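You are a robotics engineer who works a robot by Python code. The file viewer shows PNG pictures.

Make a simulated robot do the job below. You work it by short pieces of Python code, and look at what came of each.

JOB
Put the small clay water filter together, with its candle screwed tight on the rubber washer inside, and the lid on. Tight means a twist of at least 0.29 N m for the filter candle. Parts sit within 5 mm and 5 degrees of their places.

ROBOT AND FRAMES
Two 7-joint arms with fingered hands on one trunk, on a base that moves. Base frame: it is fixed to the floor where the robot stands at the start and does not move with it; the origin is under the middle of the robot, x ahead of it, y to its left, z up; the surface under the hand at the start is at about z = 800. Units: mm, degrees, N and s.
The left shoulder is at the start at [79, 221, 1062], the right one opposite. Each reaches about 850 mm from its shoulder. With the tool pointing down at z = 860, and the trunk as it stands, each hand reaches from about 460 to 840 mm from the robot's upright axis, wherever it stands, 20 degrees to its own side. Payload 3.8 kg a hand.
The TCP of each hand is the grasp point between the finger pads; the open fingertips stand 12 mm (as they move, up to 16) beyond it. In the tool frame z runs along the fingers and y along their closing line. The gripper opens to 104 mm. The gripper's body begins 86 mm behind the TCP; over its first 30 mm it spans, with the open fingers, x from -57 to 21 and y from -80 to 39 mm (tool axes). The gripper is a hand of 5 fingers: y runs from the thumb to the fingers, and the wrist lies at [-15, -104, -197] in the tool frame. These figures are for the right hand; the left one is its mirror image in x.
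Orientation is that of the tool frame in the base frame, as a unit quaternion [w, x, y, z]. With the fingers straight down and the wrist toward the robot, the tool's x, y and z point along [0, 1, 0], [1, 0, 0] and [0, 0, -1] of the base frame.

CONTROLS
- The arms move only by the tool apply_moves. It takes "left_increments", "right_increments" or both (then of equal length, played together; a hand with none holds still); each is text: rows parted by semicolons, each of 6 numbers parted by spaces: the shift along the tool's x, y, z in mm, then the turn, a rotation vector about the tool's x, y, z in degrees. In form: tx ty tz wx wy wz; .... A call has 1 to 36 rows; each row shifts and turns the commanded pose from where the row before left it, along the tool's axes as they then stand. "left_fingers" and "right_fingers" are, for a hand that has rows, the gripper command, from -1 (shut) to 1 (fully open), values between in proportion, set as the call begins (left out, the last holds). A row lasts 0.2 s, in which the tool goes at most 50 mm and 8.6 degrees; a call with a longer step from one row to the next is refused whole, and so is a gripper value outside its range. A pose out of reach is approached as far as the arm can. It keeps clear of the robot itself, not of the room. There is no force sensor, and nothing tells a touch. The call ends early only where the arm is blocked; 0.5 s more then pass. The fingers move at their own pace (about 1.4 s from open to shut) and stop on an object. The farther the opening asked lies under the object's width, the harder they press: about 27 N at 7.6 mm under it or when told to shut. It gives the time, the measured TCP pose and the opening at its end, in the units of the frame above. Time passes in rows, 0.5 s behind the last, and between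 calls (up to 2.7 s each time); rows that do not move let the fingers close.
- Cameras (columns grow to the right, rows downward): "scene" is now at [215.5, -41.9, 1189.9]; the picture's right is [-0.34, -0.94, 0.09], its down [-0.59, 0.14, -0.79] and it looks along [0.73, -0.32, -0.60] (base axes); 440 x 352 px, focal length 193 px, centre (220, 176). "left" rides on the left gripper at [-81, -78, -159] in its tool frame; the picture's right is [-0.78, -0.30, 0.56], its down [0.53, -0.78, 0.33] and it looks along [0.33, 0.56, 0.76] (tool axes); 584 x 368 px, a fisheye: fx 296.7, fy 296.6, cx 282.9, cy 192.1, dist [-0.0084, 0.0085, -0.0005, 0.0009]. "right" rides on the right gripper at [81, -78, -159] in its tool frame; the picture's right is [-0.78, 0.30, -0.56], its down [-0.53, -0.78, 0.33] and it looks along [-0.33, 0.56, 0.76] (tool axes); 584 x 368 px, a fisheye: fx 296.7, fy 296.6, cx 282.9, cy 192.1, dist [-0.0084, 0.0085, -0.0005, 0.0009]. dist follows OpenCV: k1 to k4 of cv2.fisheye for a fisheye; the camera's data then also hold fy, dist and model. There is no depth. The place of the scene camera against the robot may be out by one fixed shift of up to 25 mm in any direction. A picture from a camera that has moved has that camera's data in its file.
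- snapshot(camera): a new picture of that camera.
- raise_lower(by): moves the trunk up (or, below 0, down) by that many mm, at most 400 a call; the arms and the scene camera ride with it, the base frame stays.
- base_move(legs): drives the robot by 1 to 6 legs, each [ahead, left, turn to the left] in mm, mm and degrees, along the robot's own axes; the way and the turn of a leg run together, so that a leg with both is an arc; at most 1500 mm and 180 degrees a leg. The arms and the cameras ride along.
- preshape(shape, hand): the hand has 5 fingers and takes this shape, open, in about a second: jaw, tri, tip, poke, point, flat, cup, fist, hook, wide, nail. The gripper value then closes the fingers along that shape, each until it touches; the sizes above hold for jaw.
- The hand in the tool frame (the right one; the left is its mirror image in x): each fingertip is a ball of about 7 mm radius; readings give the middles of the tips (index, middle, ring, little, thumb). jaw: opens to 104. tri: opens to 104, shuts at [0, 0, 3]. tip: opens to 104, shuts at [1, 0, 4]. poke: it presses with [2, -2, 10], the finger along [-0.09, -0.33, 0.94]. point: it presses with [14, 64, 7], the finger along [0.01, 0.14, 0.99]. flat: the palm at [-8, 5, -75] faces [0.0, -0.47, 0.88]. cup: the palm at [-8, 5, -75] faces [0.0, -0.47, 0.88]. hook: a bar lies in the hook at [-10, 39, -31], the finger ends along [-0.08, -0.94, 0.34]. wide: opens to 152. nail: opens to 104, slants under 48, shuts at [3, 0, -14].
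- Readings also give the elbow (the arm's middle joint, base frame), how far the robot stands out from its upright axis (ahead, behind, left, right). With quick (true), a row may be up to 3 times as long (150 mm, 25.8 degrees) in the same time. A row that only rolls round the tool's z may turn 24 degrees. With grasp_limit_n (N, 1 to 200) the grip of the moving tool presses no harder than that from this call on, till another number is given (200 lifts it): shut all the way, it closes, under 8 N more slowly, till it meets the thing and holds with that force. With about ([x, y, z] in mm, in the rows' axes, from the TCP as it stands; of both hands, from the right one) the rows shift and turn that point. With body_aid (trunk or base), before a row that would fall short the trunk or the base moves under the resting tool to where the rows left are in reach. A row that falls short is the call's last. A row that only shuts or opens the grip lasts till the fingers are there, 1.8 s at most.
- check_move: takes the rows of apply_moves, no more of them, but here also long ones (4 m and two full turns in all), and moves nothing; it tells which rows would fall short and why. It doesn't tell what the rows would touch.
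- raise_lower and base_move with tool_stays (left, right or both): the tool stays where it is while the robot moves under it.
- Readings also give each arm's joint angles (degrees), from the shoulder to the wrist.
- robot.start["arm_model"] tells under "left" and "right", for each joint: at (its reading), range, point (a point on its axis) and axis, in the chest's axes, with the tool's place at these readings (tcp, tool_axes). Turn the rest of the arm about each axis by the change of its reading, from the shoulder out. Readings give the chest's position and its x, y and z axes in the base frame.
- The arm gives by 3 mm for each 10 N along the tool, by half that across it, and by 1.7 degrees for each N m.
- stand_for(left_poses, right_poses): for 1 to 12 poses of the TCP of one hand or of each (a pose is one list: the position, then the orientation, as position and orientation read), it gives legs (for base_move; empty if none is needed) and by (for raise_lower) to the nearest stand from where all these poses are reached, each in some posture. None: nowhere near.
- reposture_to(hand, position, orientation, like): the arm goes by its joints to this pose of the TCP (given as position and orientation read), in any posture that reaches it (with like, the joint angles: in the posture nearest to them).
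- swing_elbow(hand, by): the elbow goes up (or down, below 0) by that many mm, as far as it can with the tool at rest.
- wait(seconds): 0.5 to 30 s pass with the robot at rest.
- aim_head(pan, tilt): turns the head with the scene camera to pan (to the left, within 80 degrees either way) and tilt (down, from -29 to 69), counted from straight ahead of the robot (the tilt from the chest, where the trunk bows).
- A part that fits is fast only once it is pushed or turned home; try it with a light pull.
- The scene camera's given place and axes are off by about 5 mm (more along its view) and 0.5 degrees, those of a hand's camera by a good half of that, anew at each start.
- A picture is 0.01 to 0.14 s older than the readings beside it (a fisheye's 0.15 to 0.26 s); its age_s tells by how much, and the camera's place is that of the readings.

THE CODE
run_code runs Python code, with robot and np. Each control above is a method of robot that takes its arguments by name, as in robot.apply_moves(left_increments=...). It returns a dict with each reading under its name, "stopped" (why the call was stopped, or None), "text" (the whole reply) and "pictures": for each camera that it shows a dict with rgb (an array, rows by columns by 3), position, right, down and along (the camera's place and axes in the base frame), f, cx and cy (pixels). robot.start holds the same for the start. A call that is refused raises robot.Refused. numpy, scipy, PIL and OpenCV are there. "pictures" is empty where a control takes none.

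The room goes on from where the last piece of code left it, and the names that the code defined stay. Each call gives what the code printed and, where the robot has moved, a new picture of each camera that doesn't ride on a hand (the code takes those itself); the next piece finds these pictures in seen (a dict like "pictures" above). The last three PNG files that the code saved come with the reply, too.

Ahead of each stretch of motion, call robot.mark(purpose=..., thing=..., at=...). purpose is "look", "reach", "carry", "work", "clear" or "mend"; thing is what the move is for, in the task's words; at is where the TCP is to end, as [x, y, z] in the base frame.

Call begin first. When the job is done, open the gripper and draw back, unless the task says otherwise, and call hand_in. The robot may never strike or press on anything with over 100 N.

Request:
begin()

```text
The code runs in /workdir/runs/start0.
clock: 0.0
left_position: [612.5, 7.5, 1141.4]
left_orientation: [0.001, 0.707, 0.707, 0.0]
left_finger_gap: 103.6
left_shape: jaw
left_fingertips: [[-5.9, 58.3, 3.0], [10.6, 58.9, 3.6], [28.2, 59.9, 0.8], [43.6, 57.0, -19.5], [0.6, -59.0, 1.6]]
left_joint angles: [126.6, 13.6, -73.4, 68.3, -108.0, 96.6, -128.3]
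left_elbow: [342.0, 261.3, 1182.6]
right_position: [411.9, -359.1, 1107.3]
right_orientation: [0.0, 0.707, 0.707, 0.0]
right_finger_gap: 103.7
right_shape: jaw
right_fingertips: [[5.8, 58.9, 2.8], [-10.8, 59.8, 4.1], [-27.9, 58.9, 0.5], [-42.6, 57.1, -18.3], [0.3, -59.0, 1.6]]
right_joint angles: [53.7, 110.4, -2.5, 119.3, 108.1, -80.4, 26.8]
right_elbow: [36.0, -495.9, 1158.7]
trunk travel left (down, up): [-150.0, 306.0]
robot x, y, heading: [-5.3, 1.5, -0.1]
stands out: [688.0, 316.0, 338.0, 571.0]
chest position: [40.3, -0.4, 1071.1]
chest axes: [[0.97, 0.0, -0.243], [0.0, 1.0, 0.0001], [0.243, -0.0001, 0.97]]
head pan, tilt: [-20.7, 24.2]
at 0 s; pictures: scene
```

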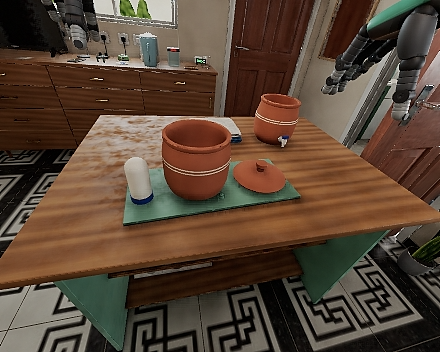

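```python
import cv2, json
from PIL import Image
print(robot.start.keys())
print(robot.start['text'])
print(robot.start['arm_model'])
def save(p,name,scale=2,crop=None):
    im=p['rgb']
    if crop: im=im[crop[1]:crop[3],crop[0]:crop[2]]
    im=cv2.resize(im,None,fx=scale,fy=scale,interpolation=cv2.INTER_CUBIC)
    Image.fromarray(im).save(name)
S0=robot.snapshot(camera='scene')['pictures']['scene']
L0=robot.snapshot(camera='left')['pictures']['left']
R0=robot.snapshot(camera='right')['pictures']['right']
for p in (S0,L0,R0): print({k:v for k,v in p.items() if k!='rgb'})
save(S0,'s0.png',6,(100,80,320,240)); save(L0,'l0.png',2); save(R0,'r0.png',2)
```

```text
dict_keys(['stopped', 'text', 'clock', 'left_position', 'left_orientation', 'left_finger_gap', 'left_shape', 'left_fingertips', 'left_joint angles', 'left_elbow', 'right_position', 'right_orientation', 'right_finger_gap', 'right_shape', 'right_fingertips', 'right_joint angles', 'right_elbow', 'trunk travel left (down, up)', 'robot x, y, heading', 'stands out', 'chest position', 'chest axes', 'head pan, tilt', 'pictures', 'arm_model'])
clock: 0.0
left_position: [612.5, 7.5, 1141.4]
left_orientation: [0.001, 0.707, 0.707, 0.0]
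left_finger_gap: 103.6
left_shape: jaw
left_fingertips: [[-5.9, 58.3, 3.0], [10.6, 58.9, 3.6], [28.2, 59.9, 0.8], [43.6, 57.0, -19.5], [0.6, -59.0, 1.6]]
left_joint angles: [126.6, 13.6, -73.4, 68.3, -108.0, 96.6, -128.3]
left_elbow: [342.0, 261.3, 1182.6]
right_position: [411.9, -359.1, 1107.3]
right_orientation: [0.0, 0.707, 0.707, 0.0]
right_finger_gap: 103.7
right_shape: jaw
right_fingertips: [[5.8, 58.9, 2.8], [-10.8, 59.8, 4.1], [-27.9, 58.9, 0.5], [-42.6, 57.1, -18.3], [0.3, -59.0, 1.6]]
right_joint angles: [53.7, 110.4, -2.5, 119.3, 108.1, -80.4, 26.8]
right_elbow: [36.0, -495.9, 1158.7]
trunk travel left (down, up): [-150.0, 306.0]
robot x, y, heading: [-5.3, 1.5, -0.1]
stands out: [688.0, 316.0, 338.0, 571.0]
chest position: [40.3, -0.4, 1071.1]
chest axes: [[0.97, 0.0, -0.243], [0.0, 1.0, 0.0001], [0.243, -0.0001, 0.97]]
head pan, tilt: [-20.7, 24.2]
{'left': {'at': [126.55, 13.55, -73.43, 68.35, -108.04, 96.58, -128.32], 'range': [[-66.0, 170.0], [-23.0, 147.0], [-147.0, 147.0], [2.0, 144.0], [-164.0, 164.0], [-115.0, 115.0], [-172.0, 172.0]], 'point': [[39.6, 152.2, 0.2], [39.6, 221.2, 0.2], [108.1, 241.7, 50.9], [268.0, 262.1, 180.0], [320.6, 196.9, 249.8], [387.0, 23.0, 372.7], [429.8, 23.0, 338.2]], 'axis': [[0.0, -1.0, 0.0001], [-0.5958, 0.0001, 0.8031], [-0.7808, -0.2343, -0.5792], [0.6247, -0.2773, -0.73], [-0.2978, 0.7795, -0.551], [0.4928, 0.6199, 0.6106], [-0.7781, -0.0001, 0.6282]], 'slides': [False, False, False, False, False, False, False], 'tcp': [536.3, 8.1, 206.8], 'tool_axes': [[0.0, 1.0, 0.0002], [0.9699, 0.0, 0.2434], [0.2434, 0.0002, -0.9699]]}, 'right': {'at': [53.73, 110.44, -2.54, 119.25, 108.12, -80.44, 26.84], 'range': [[-66.0, 170.0], [-23.0, 147.0], [-147.0, 147.0], [2.0, 144.0], [-164.0, 164.0], [-115.0, 115.0], [-172.0, 172.0]], 'point':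 [[39.6, -152.0, 0.2], [39.6, -221.0, 0.2], [15.0, -303.1, 18.3], [-24.2, -495.1, 83.7], [49.2, -472.8, 161.2], [201.4, -373.7, 290.7], [244.2, -373.7, 256.1]], 'axis': [[0.0, -1.0, 0.0001], [-0.5913, -0.0001, -0.8064], [-0.2817, -0.937, 0.2066], [-0.7286, 0.349, 0.5893], [0.6823, 0.4444, 0.5805], [0.2829, -0.8927, 0.3508], [0.778, -0.0003, -0.6282]], 'slides': [False, False, False, False, False, False, False], 'tcp': [350.7, -358.8, 124.8], 'tool_axes': [[0.0008, 1.0, 0.0005], [0.97, -0.0009, 0.2433], [0.2433, 0.0003, -0.97]]}}
{'position': array([ 215.5,  -41.9, 1189.9]), 'right': array([-0.3423, -0.9357,  0.0857]), 'down': array([-0.5931,  0.1445, -0.792 ]), 'along': array([ 0.7287, -0.3219, -0.6044]), 'f': 193.4, 'cx': 220.0, 'cy': 176.0, 'age_s': 0.016}
{'position': array([ 532.3,  -73.8, 1301.9]), 'right': array([-0.2954, -0.7761, -0.5571]), 'down': array([-0.777 ,  0.5344, -0.3326]), 'along': array([ 0.5559,  0.3347, -0.7609]), 'f': 296.7, 'cx': 282.9, 'cy': 192.1, 'fy': 296.6, 'dist': array([-0.0084,  0.0085, -0.0005,  0.0009]), 'model': 'fisheye', 'age_s': 0.212}
{'position': array([ 332.5, -277.7, 1266.7]), 'right': array([ 0.2957, -0.7765,  0.5564]), 'down': array([-0.7765, -0.5346, -0.3335]), 'along': array([ 0.5564, -0.3334, -0.7611]), 'f': 296.7, 'cx': 282.9, 'cy': 192.1, 'fy': 296.6, 'dist': array([-0.0084,  0.0085, -0.0005,  0.0009]), 'model': 'fisheye', 'age_s': 0.197}
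at 0 s; pictures: s0.png, l0.png, r0.png
```

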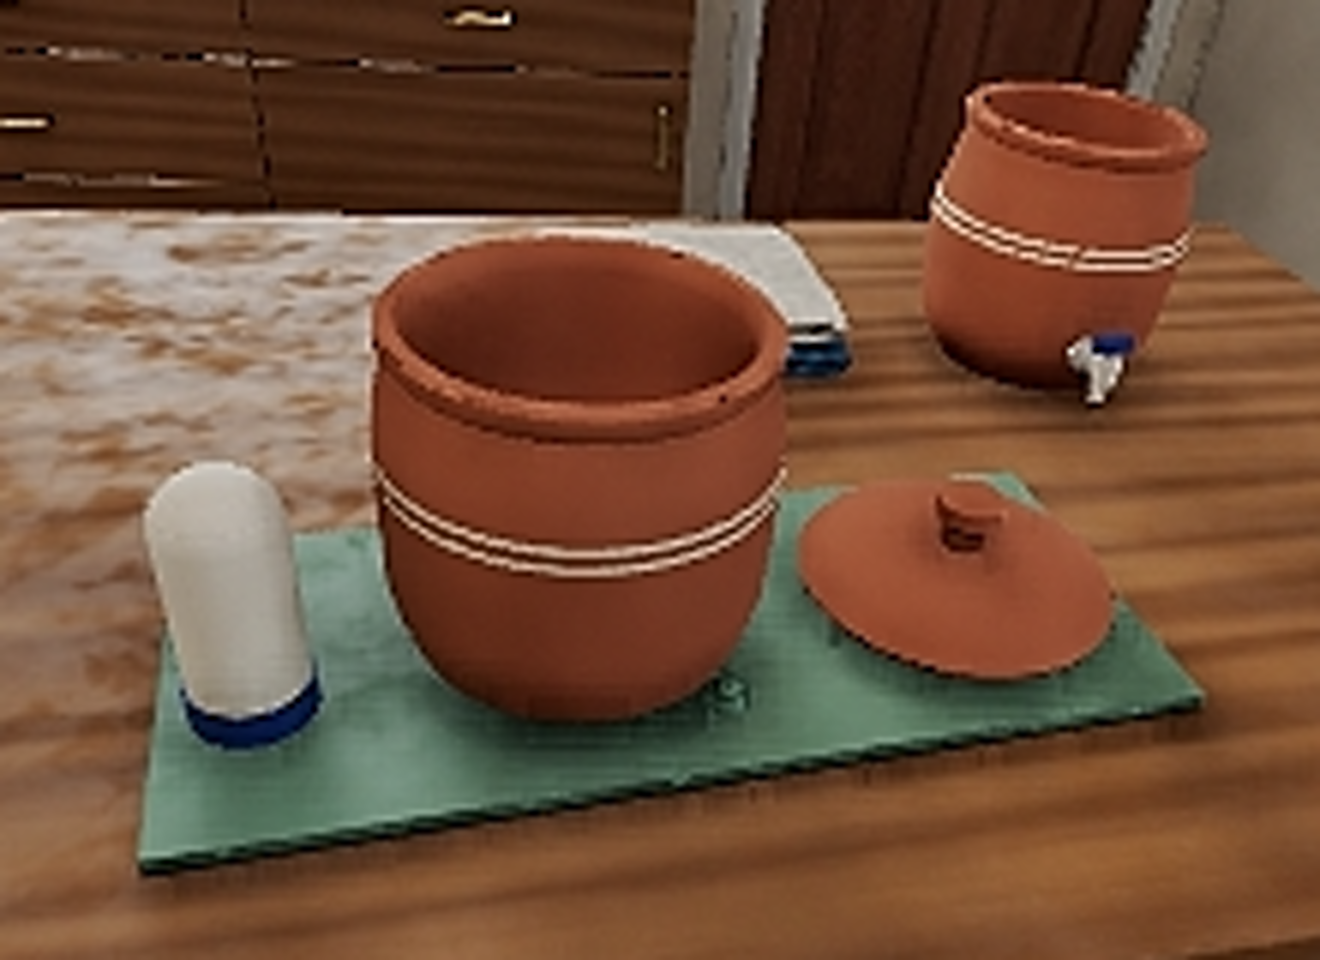

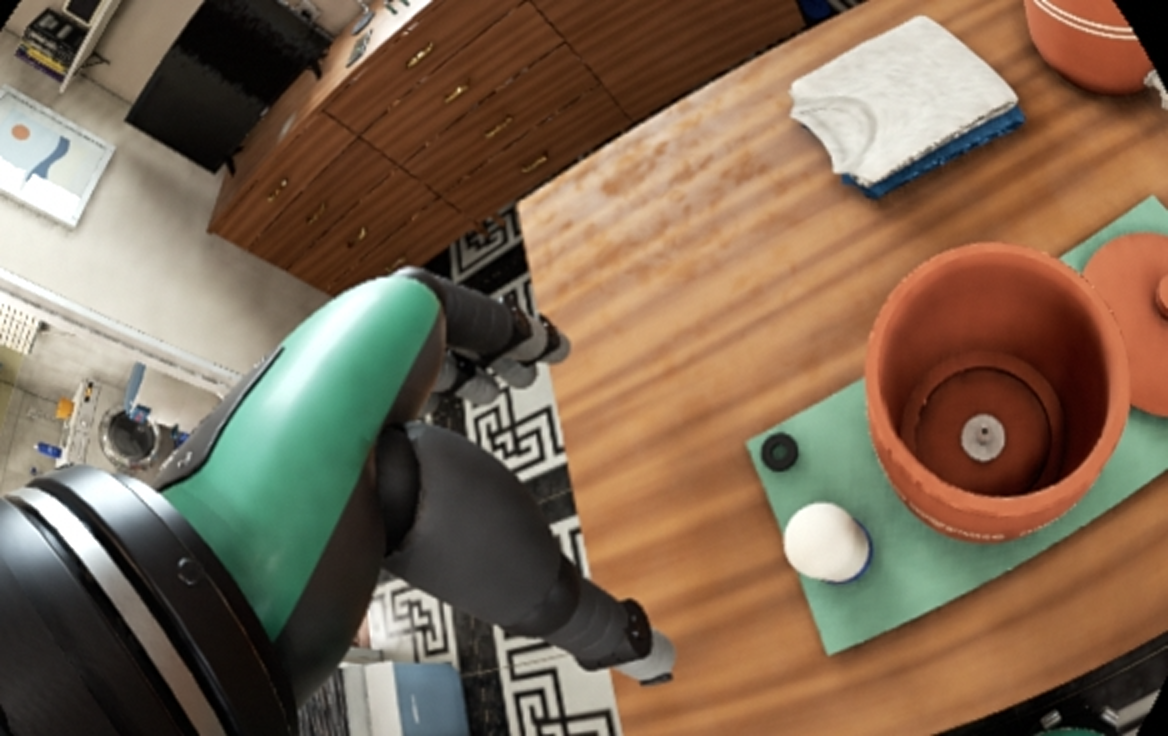

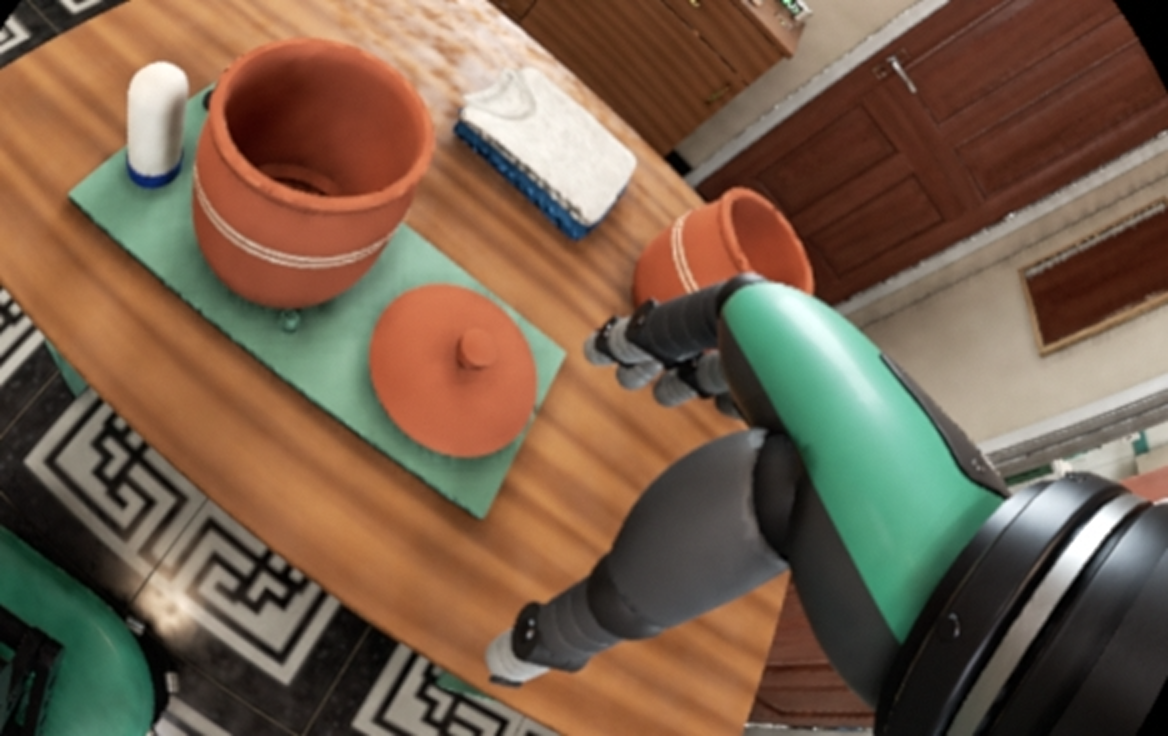

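```python
save(L0,'a.png',6,(360,110,584,340)); save(R0,'b.png',6,(20,10,300,270)); save(S0,'c.png',10,(200,160,260,215))
from scipy.spatial.transform import Rotation as Rot
from scipy.optimize import least_squares
def ray(p,u,v):
    x=(u-p['cx'])/p['f']; y=(v-p['cy'])/p.get('fy',p['f'])
    if p.get('model')=='fisheye':
        td=np.hypot(x,y); k=p['dist']; t=td
        for _ in range(20):
            t=td/(1+k[0]*t**2+k[1]*t**4+k[2]*t**6+k[3]*t**8)
        s=np.sin(t)/max(td,1e-9); d=np.array([x*s,y*s,np.cos(t)])
    else: d=np.array([x,y,1.])
    w=d[0]*p['right']+d[1]*p['down']+d[2]*p['along']
    return w/np.linalg.norm(w)
def proj(p,X):
    X=np.atleast_2d(np.array(X,float))-p['position']
    x=X@p['right']; y=X@p['down']; z=X@p['along']
    if p.get('model')=='fisheye':
        r=np.hypot(x,y); t=np.arctan2(r,z); k=p['dist']
        td=t*(1+k[0]*t**2+k[1]*t**4+k[2]*t**6+k[3]*t**8); s=td/np.maximum(r,1e-9)
        return np.c_[p['cx']+p['f']*x*s,p['cy']+p['fy']*y*s]
    return np.c_[p['cx']+p['f']*x/z,p['cy']+p['f']*y/z]
def onz(p,u,v,z):
    d=ray(p,u,v); return p['position']+d*(z-p['position'][2])/d[2]
def tri(obs):
    A=np.zeros((3,3));b=np.zeros(3)
    for p,u,v in obs:
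        d=ray(p,u,v);M=np.eye(3)-np.outer(d,d);A+=M;b+=M@p['position']
    X=np.linalg.solve(A,b)
    return X,[np.round(proj(p,X)[0]-[u,v],1) for p,u,v in obs]
```

```text
at 0 s; pictures: a.png, b.png, c.png
```

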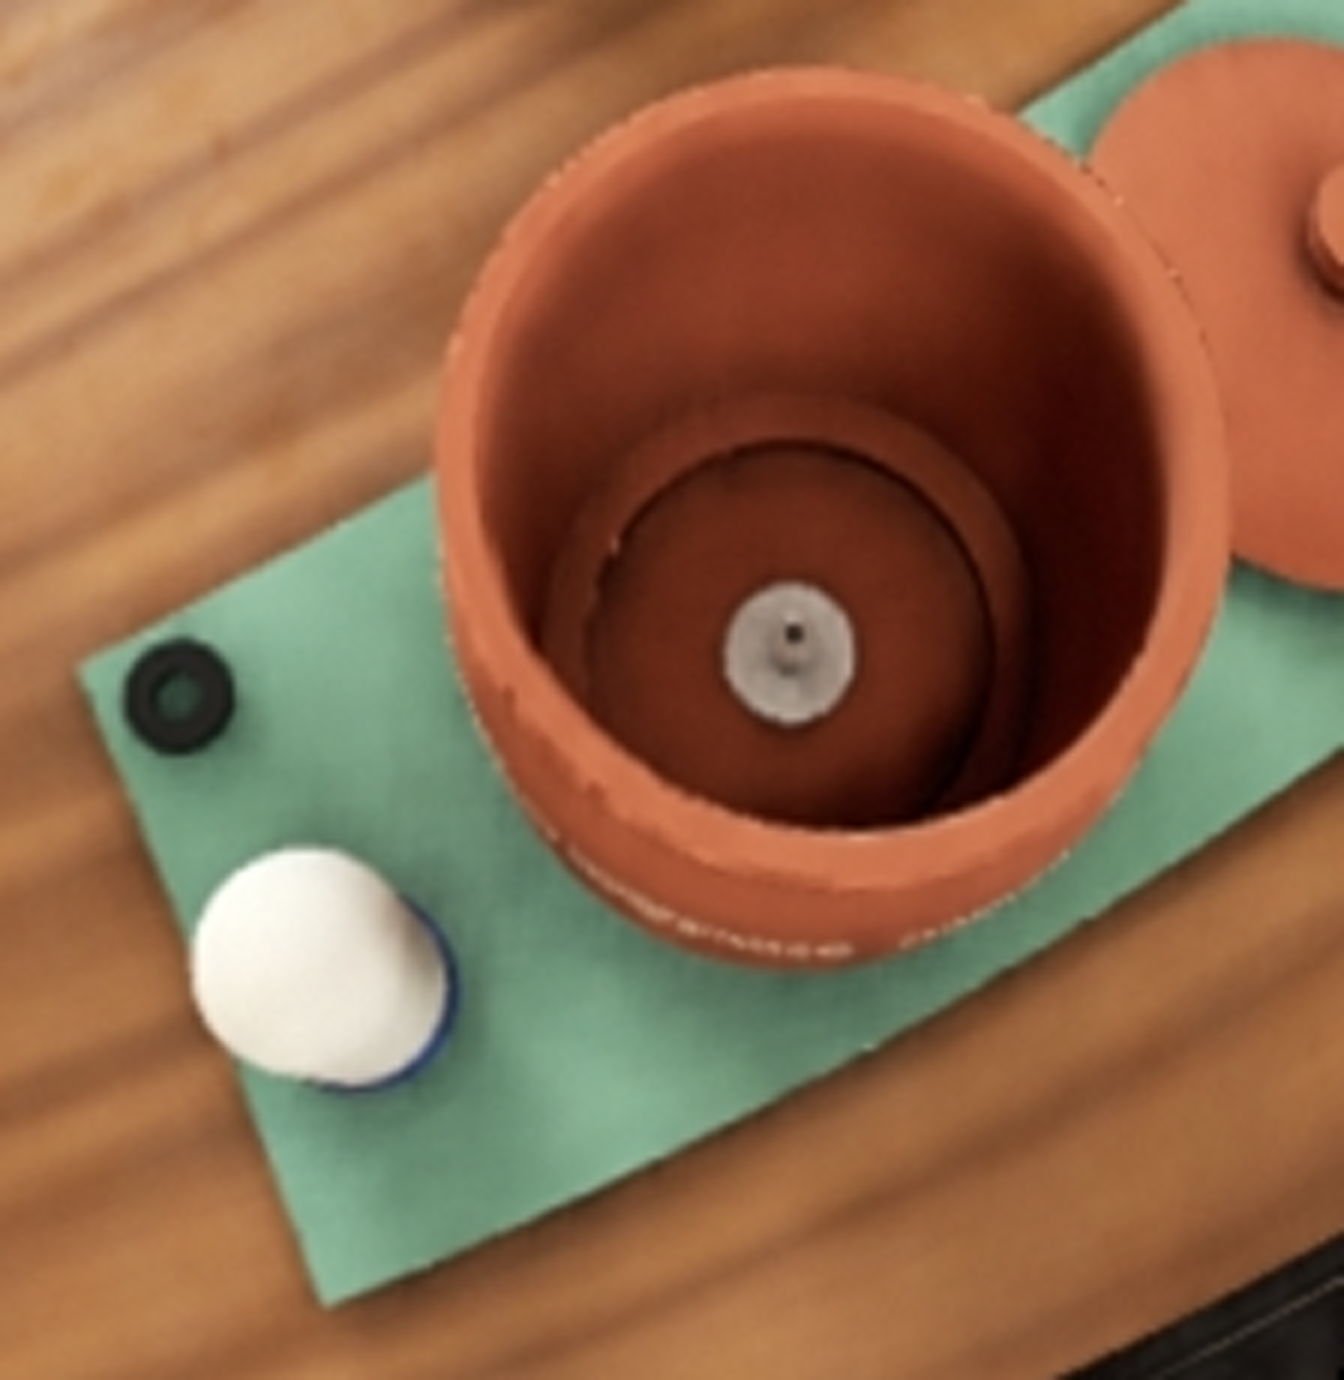

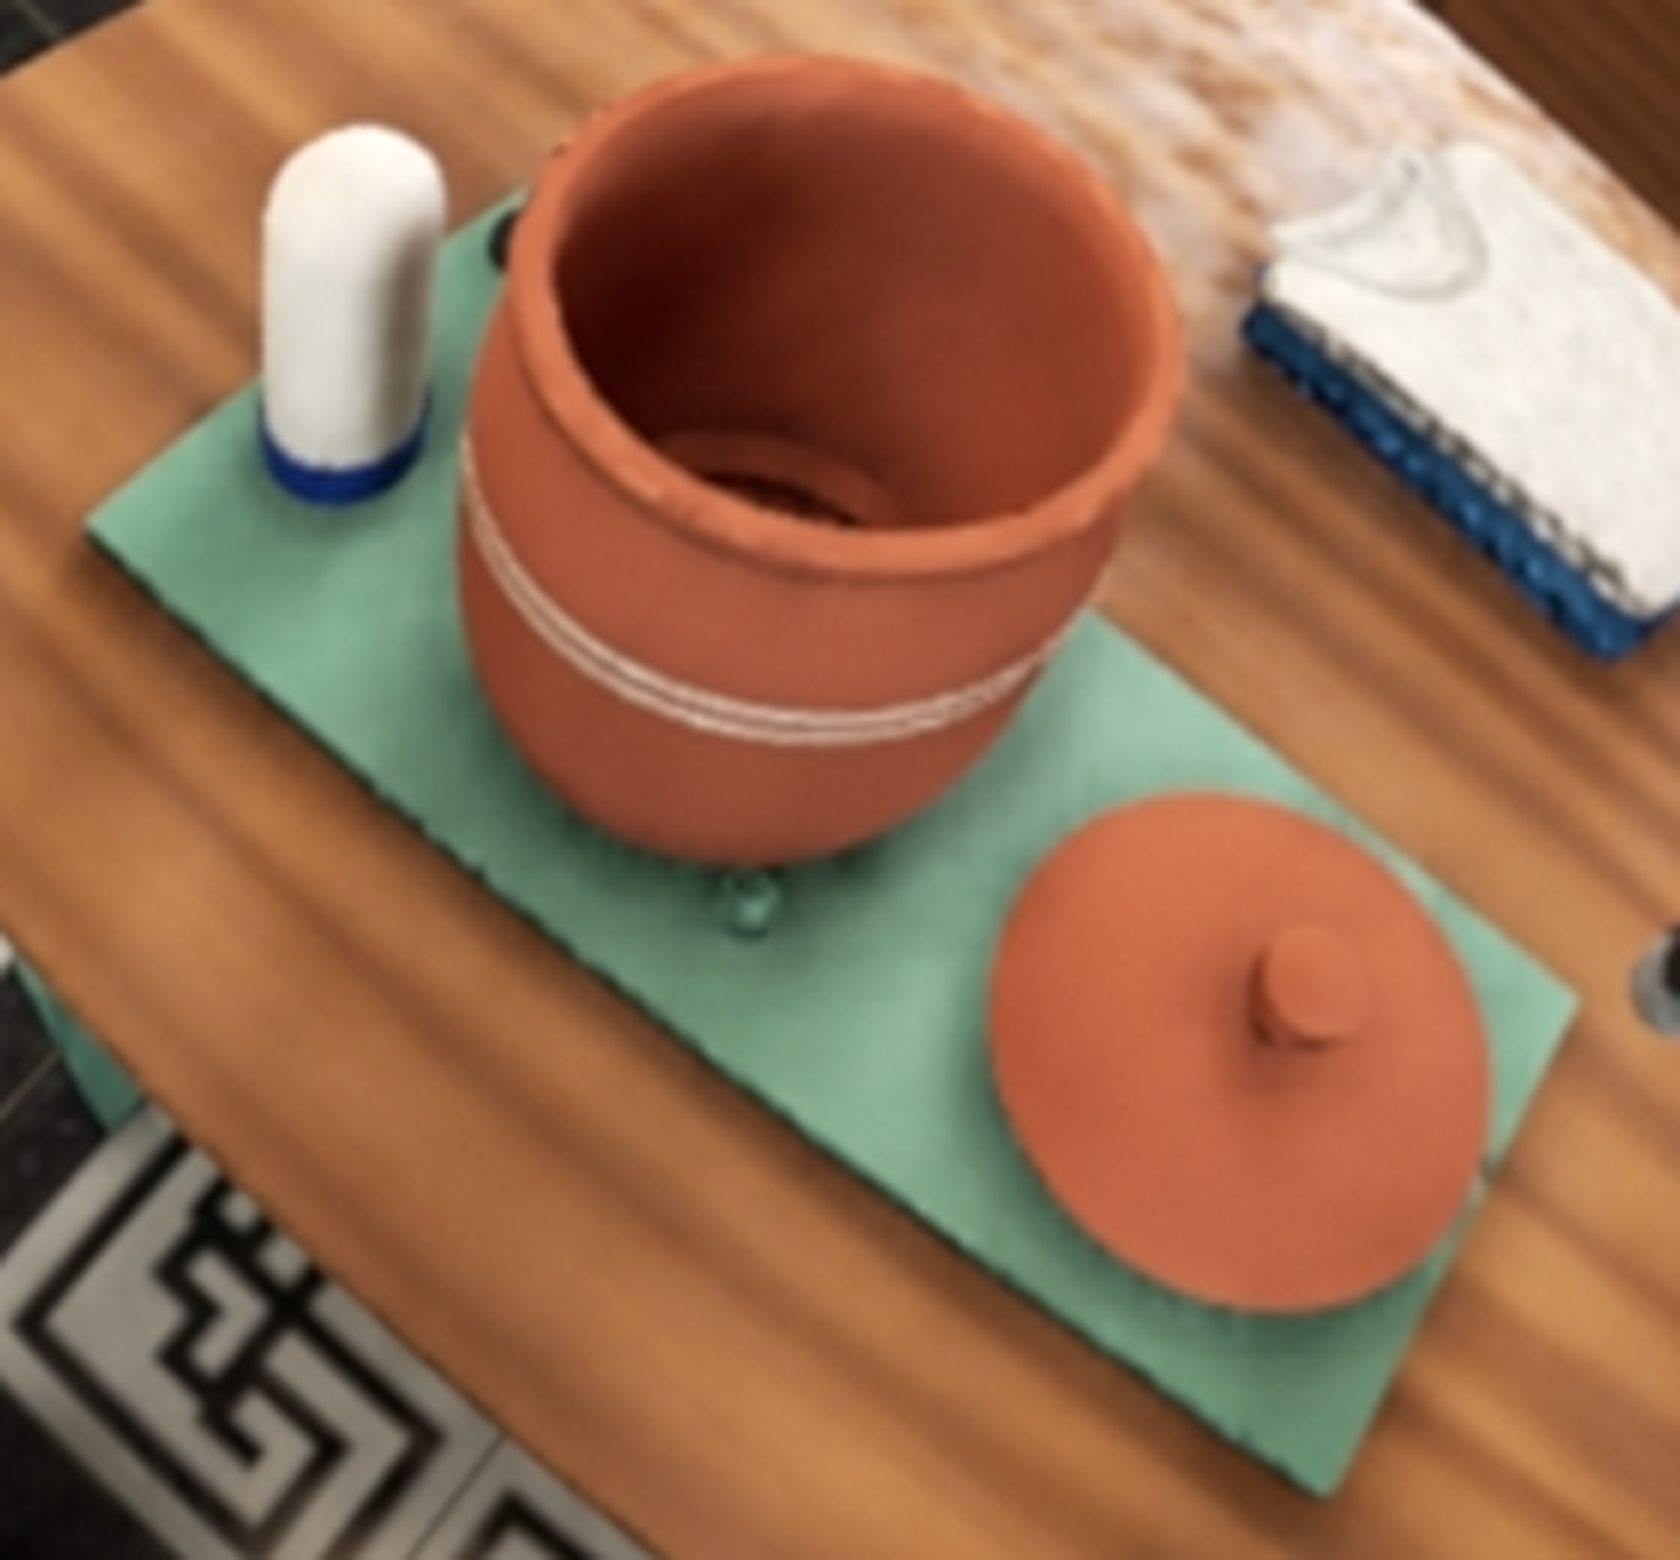

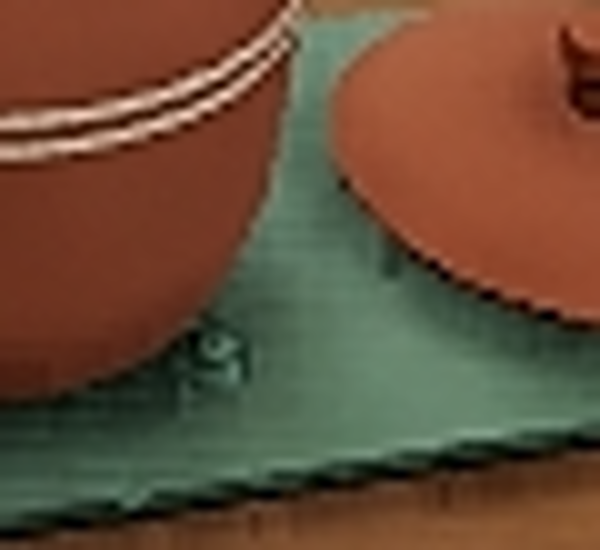

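```python
A=lambda x,y:(L0,360+x/6,110+y/6)
B=lambda x,y:(R0,20+x/6,10+y/6)
C=lambda x,y:(S0,100+x/6,80+y/6)
np.set_printoptions(precision=1,suppress=True)
print('NL',tri([A(328,1305),B(86,523)]),tri([A(328,1305),B(86,523),C(138,860)]))
print('FR',tri([(L0,579,98),B(1581,998)]),tri([(L0,579,98),B(1581,998),C(1008,472)]))
print('NR',tri([B(1327,1497),C(1205,697)]))
print('knob',tri([B(1315,982),C(972,500)]))
print('peg',tri([B(750,905),C(730,690)]))
def circ_pts(c,r,z,n=360):
    t=np.linspace(0,2*np.pi,n,endpoint=False)
    return np.c_[c[0]+r*np.cos(t),c[1]+r*np.sin(t),np.full(n,z)]
def fitcirc(obs,x0,fix={}):
    names=['x','y','z','r']; free=[i for i in range(4) if names[i] not in fix]
    def full(q):
        f=np.array(x0,float); f[free]=q
        for k,v in fix.items(): f[names.index(k)]=v
        return f
    def res(q):
        x,y,z,r=full(q); out=[]
        for p,u,v in obs:
            P=proj(p,circ_pts((x,y),r,z,720)); i=np.argmin(np.hypot(*(P-[u,v]).T))
            t=P[(i+1)%720]-P[i-1]; t/=np.linalg.norm(t); d=np.array([u,v])-P[i]
            out.append(t[0]*d[1]-t[1]*d[0])
        return out
    s=least_squares(res,np.array(x0,float)[free],diff_step=1e-4)
    return full(s.x),round(float(np.sqrt(np.mean(s.fun**2))),2)
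print('rim inner',fitcirc([A(482,440),A(530,270),A(660,145),A(820,105),A(1000,160),A(1130,320),A(1170,510),A(1140,660),A(1020,785),A(850,828),A(660,775),A(530,640),B(553,265),B(600,400),B(720,487),B(900,530),B(1080,485),B(1150,340),B(1080,200),B(820,85),B(640,140)],[560,-170,960,75]))
print('rim outer',fitcirc([A(437,470),A(480,275),A(620,120),A(820,65),A(1020,118),A(1170,280),A(1228,510),A(1190,680),B(510,270),B(560,160),B(680,78),B(820,55),B(1000,110),B(1130,220),B(1182,350)],[560,-170,960,85]))
```

```text
NL (array([528.9,  11.1, 820.3]), [array([ 0.2, -0.4]), array([-0.4,  0.1])]) (array([531.2,  19.1, 826. ]), [array([-5.5,  0.8]), array([-2.7, -5.1]), array([8.8, 2. ])])
FR (array([ 681.8, -456.3,  832.2]), [array([ 0.1, -0.5]), array([-0.5,  0.1])]) (array([ 682.9, -444.3,  839.8]), [array([-3.1, -0.3]), array([-3. , -5.1]), array([4.9, 0.9])])
NR (array([ 502.1, -440.1,  822.2]), [array([-0.6, -5.8]), array([3.2, 1.8])])
knob (array([ 611. , -359.9,  874.7]), [array([-0.2, -7. ]), array([3. , 2.4])])
peg (array([ 563.3, -217.2,  821.4]), [array([-0.2, -7.2]), array([3.2, 2.9])])
rim inner (array([ 615.9, -173. ,  975.5,   70. ]), 0.95)
rim outer (array([ 614.9, -173.5,  977.2,   79.3]), 0.56)
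at 0 s; pictures: none, as the robot has not moved
```

```python
save(S0,'a.png',14,(240,85,315,155)); save(R0,'b.png',10,(280,80,420,220)); save(L0,'c.png',12,(365,205,445,300))
```

```text
at 0 s; pictures: a.png, b.png, c.png
```

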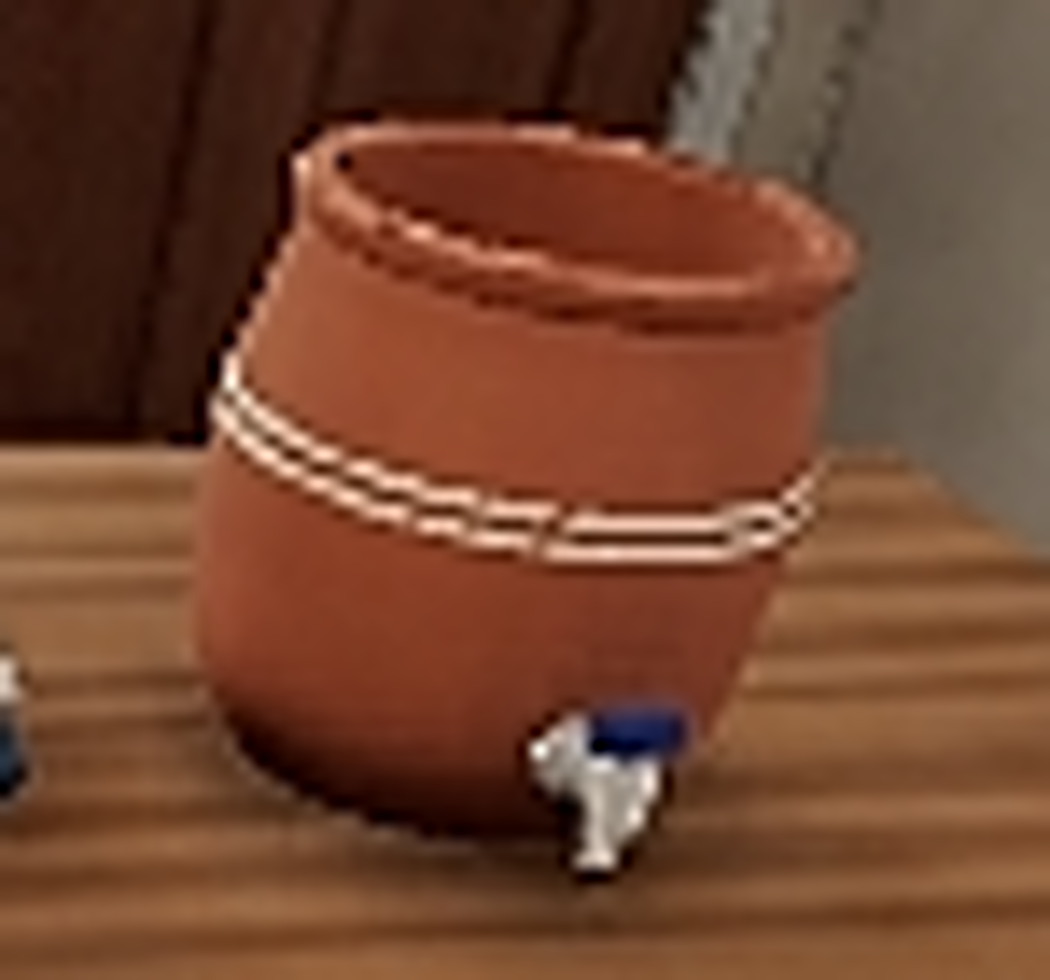

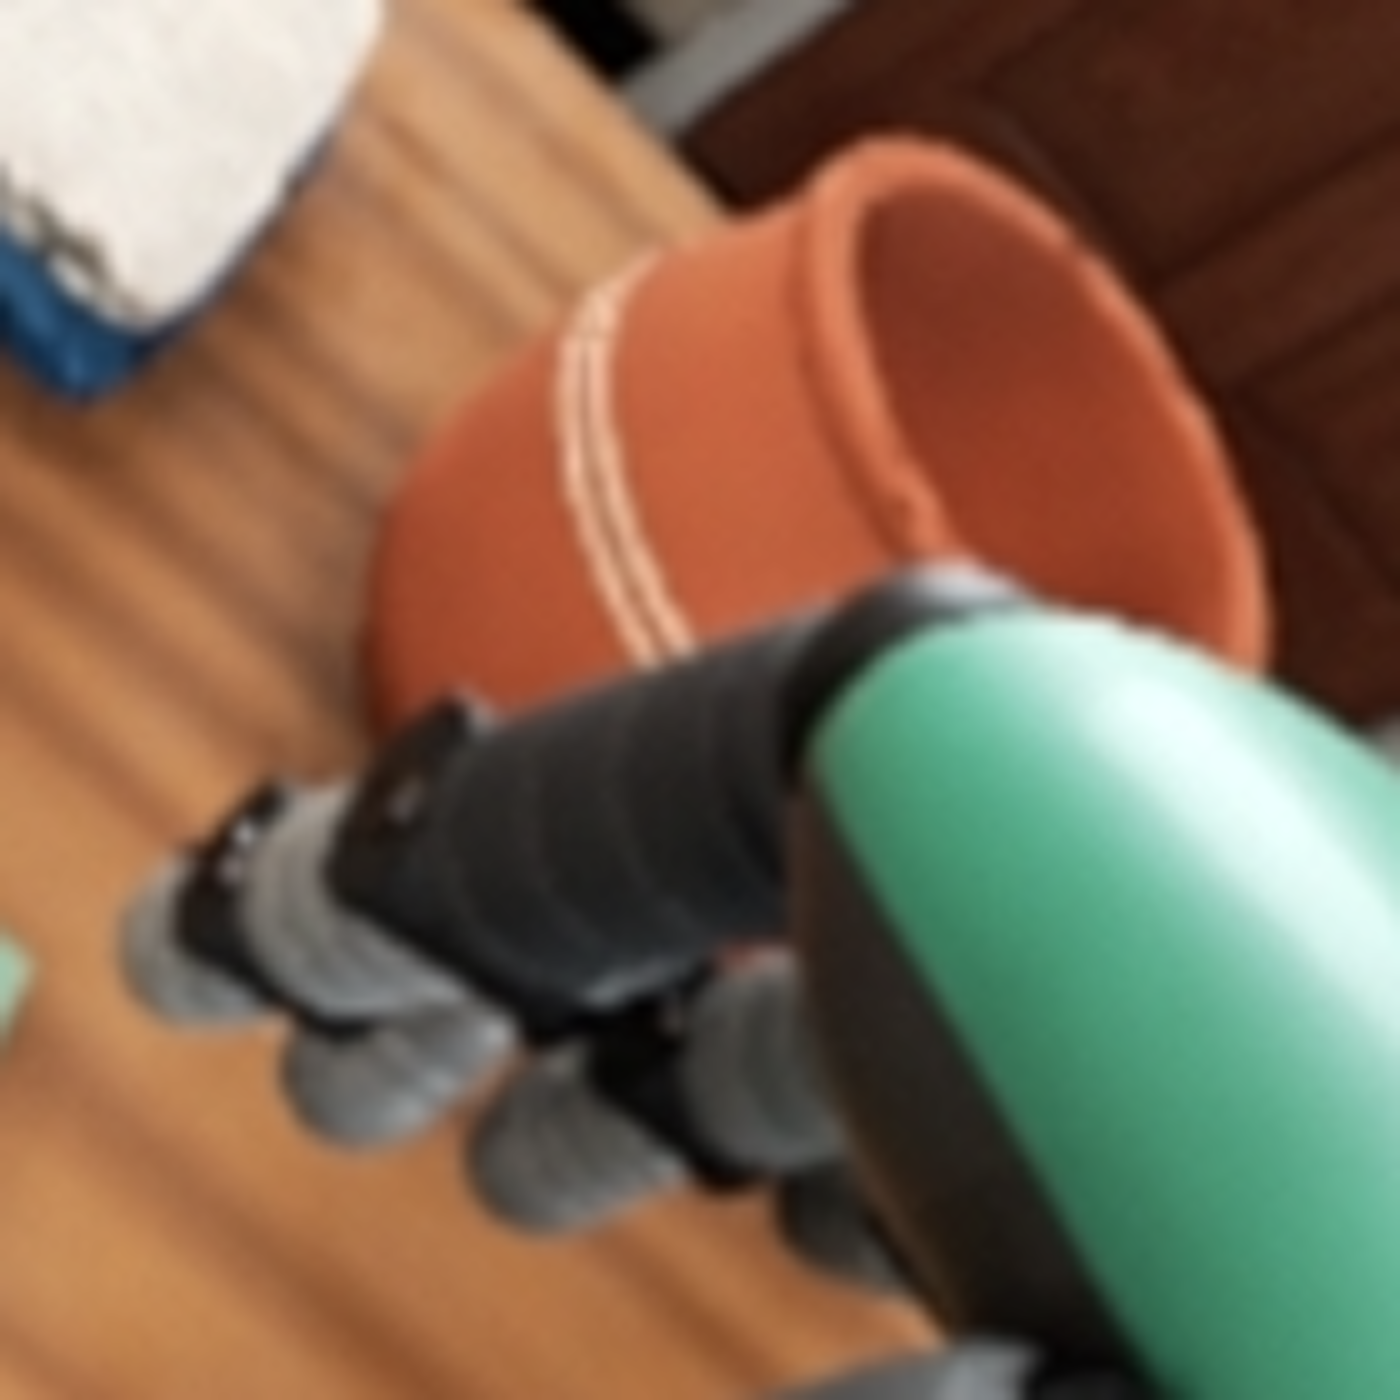

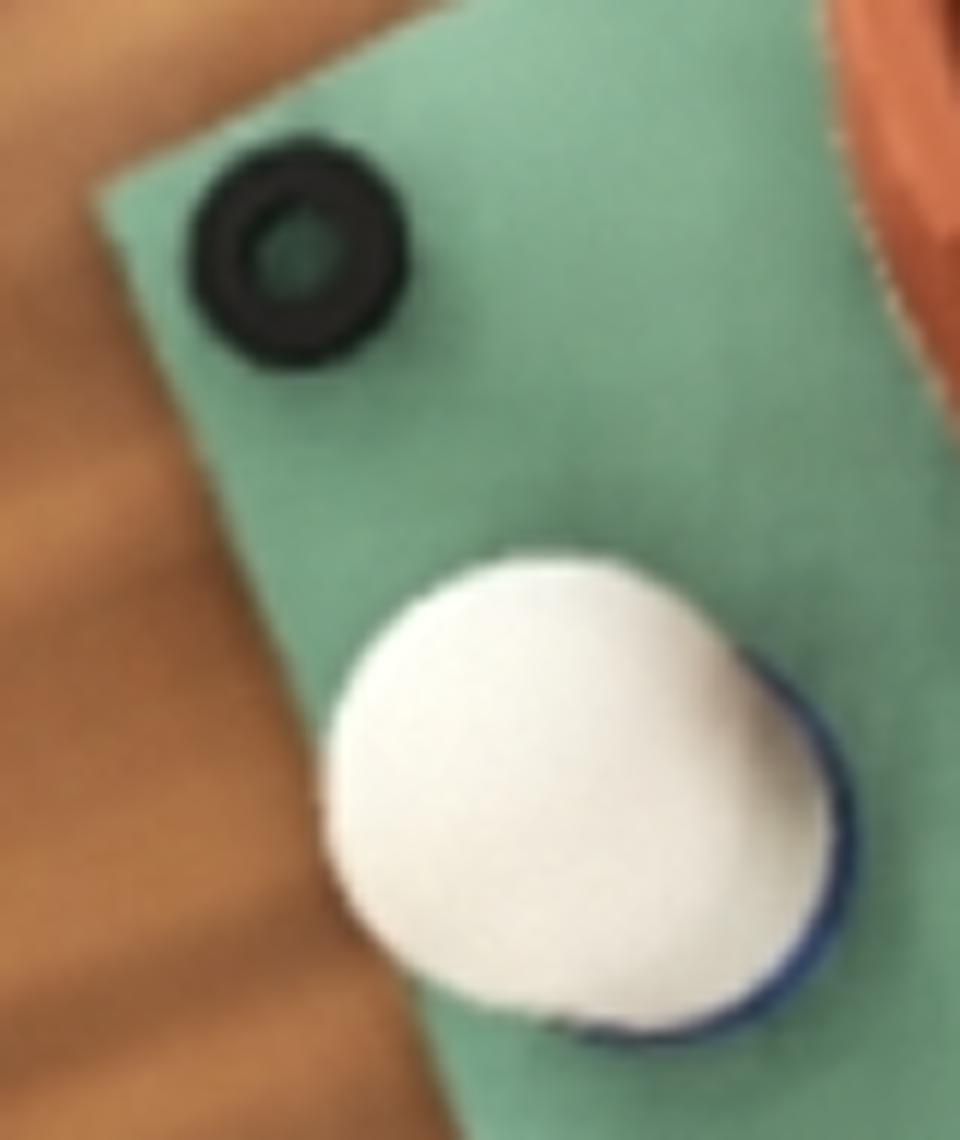

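```python
def adj(p,e):
    q=dict(p); Rr=Rot.from_rotvec(np.radians(e[3:6])).as_matrix()
    q['position']=p['position']+e[:3]
    for k in('right','down','along'): q[k]=Rr@p[k]
    return q
def cres(p,uv,c,r,z):
    P=proj(p,circ_pts(c,r,z,360)); out=[]
    for u,v in uv:
        i=np.argmin(np.hypot(*(P-[u,v]).T)); t=P[(i+1)%360]-P[i-1]; t/=np.linalg.norm(t); d=np.array([u,v])-P[i]
        out.append(t[0]*d[1]-t[1]*d[0])
    return out
def torus_res(p,uv,c,R,z,rt,sgn):
    # silhouette of a bead: distance of ray from the centre circle = rt
    out=[]; P=circ_pts(c,R,z,1440)-p['position']
    for u,v in uv:
        d=ray(p,u,v); al=P@d; dist=np.linalg.norm(P-np.outer(al,d),axis=1); i=np.argmin(dist)
        out.append((dist[i]-rt)*p['f']/al[i])
    return out
def cyl_res(p,uv,c,r,z0,z1):
    out=[]; P=np.c_[np.full(400,c[0]),np.full(400,c[1]),np.linspace(z0,z1,400)]-p['position']
    for u,v in uv:
        d=ray(p,u,v); al=P@d; dist=np.linalg.norm(P-np.outer(al,d),axis=1); i=np.argmin(dist)
        out.append((dist[i]-r)*p['f']/al[i])
    return out
a=lambda *l:[(360+x/6,110+y/6) for x,y in l]
b=lambda *l:[(20+x/6,10+y/6) for x,y in l]
c=lambda *l:[(100+x/6,80+y/6) for x,y in l]
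s2=lambda *l:[(240+x/14,85+y/14) for x,y in l]
r2=lambda *l:[(280+x/10,80+y/10) for x,y in l]
l2=lambda *l:[(365+x/12,205+y/12) for x,y in l]
par=dict(mx=530,my=11,mz=825,ma=0,ml=470,mw=160,px=615,py=-173,pz=975,pR=74,pt=6,sz=920,sr=85,
 lx=900,ly=-600,lz=975,lR=70,dx=610,dy=-360,dz=840,dr=80,kz=875,cx=600,cy=-20,cr=26,cz=910,wx=680,wy=0,wr=15)
keys=list(par)
def model(q):
    g=dict(zip(keys,q[18:])); S=adj(S0,q[:6]);L=adj(L0,q[6:12]);R=adj(R0,q[12:18]); o=[]
    o+=list(q[:3]/15)+list(q[3:6]/.4)+list(q[6:9]/2.5)+list(q[9:12]/.3)+list(q[12:15]/2.5)+list(q[15:18]/.3)
    an=np.radians(g['ma']); e1=np.array([np.cos(an),np.sin(an),0]); e2=np.array([np.sin(an),-np.cos(an),0])
    NL=np.array([g['mx'],g['my'],g['mz']]); FL=NL+e1*g['mw']; NR=NL+e2*g['ml']; FR=FL+e2*g['ml']
    r=[]
    for p,X,uv in [(L,NL,a((328,1305))),(L,FL,l2((90,192))),(L,FR,[(579,98)]),(R,NL,b((86,523))),(R,NR,b((1327,1494))),(R,FR,b((1581,998))),(S,NL,c((138,860))),(S,NR,c((1205,697))),(S,FR,c((1008,472))),
        (R,[g['dx'],g['dy'],g['kz']],b((1315,982))),(S,[g['dx'],g['dy'],g['kz']],c((972,500)))]:
        r+=list(proj(p,X)[0]-uv[0])
    P=(g['px'],g['py'])
    r+=torus_res(L,a((437,470),(480,275),(620,120),(820,65),(1020,118),(1170,280),(1228,510),(1190,680),(1020,785),(850,828),(660,775),(530,640)),P,g['pR'],g['pz'],g['pt'],1)
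    r+=torus_res(R,b((510,270),(560,160),(680,78),(820,55),(1000,110),(1130,220),(1182,350),(553,265),(600,400),(720,487),(900,530),(1080,485)),P,g['pR'],g['pz'],g['pt'],1)
    r+=torus_res(S,c((373,320),(430,262),(570,231),(700,253),(788,335),(450,372),(600,402),(720,385)),P,g['pR'],g['pz'],g['pt'],1)
    Lo=(g['lx'],g['ly'])
    r+=torus_res(R,r2((895,135),(1060,232),(1200,410),(1272,610),(858,260),(885,430)),Lo,g['lR'],g['lz'],g['pt'],1)
    r+=torus_res(S,s2((297,170),(370,125),(520,125),(700,162),(858,255),(480,240),(680,280)),Lo,g['lR'],g['lz'],g['pt'],1)
    D=(g['dx'],g['dy'])
    r+=cres(R,b((988,1010),(1050,845),(1200,790),(1380,850),(1490,1090),(1440,1250),(1280,1312),(1080,1225)),D,g['dr'],g['dz'])
    r+=cres(S,c((798,550),(850,630),(1000,678),(1115,600),(830,500)),D,g['dr'],g['dz'])
    r+=cres(L,a((1090,170),(1180,60),(1280,37),(1240,556),(1330,590)),D,g['dr'],g['dz'])
    Cc=(g['cx'],g['cy'])
    r+=cyl_res(L,l2((322,790),(380,620),(540,550),(680,595),(400,965),(500,1012)),Cc,g['cr'],830,g['cz'])
    r+=cyl_res(R,b((264,220),(264,380),(445,200),(430,370),(365,123),(290,155),(425,150)),Cc,g['cr'],830,g['cz'])
    r+=cyl_res(S,c((145,520),(180,670),(290,520),(312,660),(215,461)),Cc,g['cr'],830,g['cz'])
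    r+=cres(L,l2((186,260),(300,130),(412,250),(298,375)),(g['wx'],g['wy']),g['wr'],g['mz']+2.5)
    return np.r_[o,np.array(r)/0.4]
sol=least_squares(model,np.r_[np.zeros(18),list(par.values())],x_scale=1,diff_step=None,loss='soft_l1')
print(sol.x[:18].reshape(3,6)); G=dict(zip(keys,np.round(sol.x[18:],1))); print({k:float(v) for k,v in G.items()}); print(np.round(sol.fun[18:]*.4,1))
cov=np.linalg.pinv(sol.jac.T@sol.jac); print({k:round(float(s),1) for k,s in zip(keys,np.sqrt(np.diag(cov))[18:])})
Sa=adj(S0,sol.x[:6]);La=adj(L0,sol.x[6:12]);Ra=adj(R0,sol.x[12:18])
for z in (825,830,835,840,845,850,860): print(z,onz(La,360+790/6,110+653/6,z),onz(La,360+795/6,110+632/6,z+20))
```

```text
[[ -4.5 -10.6 -17.2  -0.5   0.1  -0.7]
 [ -0.    0.1  -0.4   0.4  -0.    0.2]
 [  0.2   0.1   0.7   0.5   0.3  -0. ]]
{'mx': 528.3, 'my': 16.4, 'mz': 819.6, 'ma': -4.5, 'ml': 459.4, 'mw': 195.6, 'px': 615.4, 'py': -170.6, 'pz': 974.5, 'pR': 74.9, 'pt': 4.5, 'sz': 819.5, 'sr': 49.8, 'lx': 870.4, 'ly': -588.2, 'lz': 969.2, 'lR': 75.5, 'dx': 597.6, 'dy': -362.7, 'dz': 832.2, 'dr': 80.8, 'kz': 873.4, 'cx': 599.9, 'cy': -27.3, 'cr': 25.0, 'cz': 911.3, 'wx': 698.7, 'wy': -20.0, 'wr': 17.3}
[-0.5  0.3  1.2 -0.2 -1.2 -0.1 -0.2 -0.1  0.2 -0.  -0.4  0.1  0.1 -0.2
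  0.  -0.1  0.5  0.4  0.2  0.1  0.2  0.1  0.   0.1  0.3 -0.1  0.  -1.1
 -0.3  1.1 -0.3  0.4  0.1 -0.1  0.5 -0.5 -0.3  0.4 -0.5 -0.5  0.1 -0.2
 -0.1  0.5  0.2 -0.9  0.1 -0.5  0.6  0.7 -0.   0.3  0.3 -0.1  0.7  0.
  0.2 -0.1 -1.5  0.2 -0.2 -0.1 -0.1 -0.2  0.   0.3 -0.1 -0.3  0.4 -0.1
  1.1 -0.8  0.8  0.2  0.1 -0.2  0.   0.3 -0.1 -0.  -0.2  0.1 -0.2 -0.1
 -0.3 -0.5  0.4  0.1 -0.1 -0.   0.3 -0.1 -0.1 -0.1  0.2  0.1  0.4  0.1
 -0.2 -0.2 -0.1 -0.1 -0.8 -0.3  0.3 -0.3  0.3]
{'mx': 3.1, 'my': 4.0, 'mz': 7.9, 'ma': 0.3, 'ml': 7.4, 'mw': 3.2, 'px': 3.5, 'py': 2.3, 'pz': 5.2, 'pR': 1.1, 'pt': 0.3, 'sz': 0.0, 'sr': 0.0, 'lx': 12.1, 'ly': 9.4, 'lz': 7.4, 'lR': 1.9, 'dx': 3.8, 'dy': 3.9, 'dz': 7.7, 'dr': 1.3, 'kz': 7.1, 'cx': 3.6, 'cy': 3.3, 'cr': 0.5, 'cz': 6.4, 'wx': 5.2, 'wy': 3.8, 'wr': 0.6}
825 [ 614.7 -170.7  825. ] [ 614.9 -170.6  845. ]
830 [ 613.8 -169.6  830. ] [ 614.  -169.6  850. ]
835 [ 612.9 -168.6  835. ] [ 613.1 -168.5  855. ]
840 [ 612.1 -167.6  840. ] [ 612.2 -167.5  860. ]
845 [ 611.2 -166.6  845. ] [ 611.3 -166.4  865. ]
850 [ 610.3 -165.6  850. ] [ 610.4 -165.3  870. ]
860 [ 608.6 -163.5  860. ] [ 608.6 -163.2  880. ]
at 0 s; pictures: none, as the robot has not moved
```

```python
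for uv in [(0,287),(200,256),(439,219),(305,117),(101,115),(0,258),(400,186)]: print(uv,onz(Sa,*uv,812))
for uv in [(121,351),(128,345),(318,304),(305,296),(385,240)]: print('floor',uv,onz(Sa,*uv,0))
for uv in [(0,170),(60,200),(75,260),(80,330),(75,365)]: print('base',uv,onz(Ra,*uv,200),onz(Ra,*uv,300))
save(S0,'a.png',3); save(S0,'b.png',8,(310,0,440,135)); save(S0,'c.png',10,(30,0,130,70))
print([m for m in dir(robot) if not m.startswith('_')])
```

```text
(0, 287) [454.7 196.7 812. ]
(200, 256) [ 408.9 -121.9  812. ]
(439, 219) [ 313.6 -782.4  812. ]
(305, 117) [1058.5 -946.8  812. ]
(101, 115) [1203.2  114.4  812. ]
(0, 258) [513.1 217.5 812. ]
(400, 186) [ 447.2 -829.4  812. ]
floor (121, 351) [527.8 179.4   0. ]
floor (128, 345) [539.2 150.8  -0. ]
floor (318, 304) [ 376.7 -826.9    0. ]
floor (305, 296) [ 434.7 -783.4    0. ]
floor (385, 240) [  548.6 -1672.6     0. ]
base (0, 170) [485.8 315.2 200. ] [471.4 259.6 300. ]
base (60, 200) [536.3  42.2 200. ] [517.2  12.2 300. ]
base (75, 260) [ 391.4 -119.   200. ] [ 385.9 -133.8  300. ]
base (80, 330) [ 191.3 -240.5  200. ] [ 204.6 -244.   300. ]
base (75, 365) [  71.7 -271.3  200. ] [  96.1 -271.9  300. ]
['Refused', 'start']
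at 0 s; pictures: a.png, b.png, c.png
```

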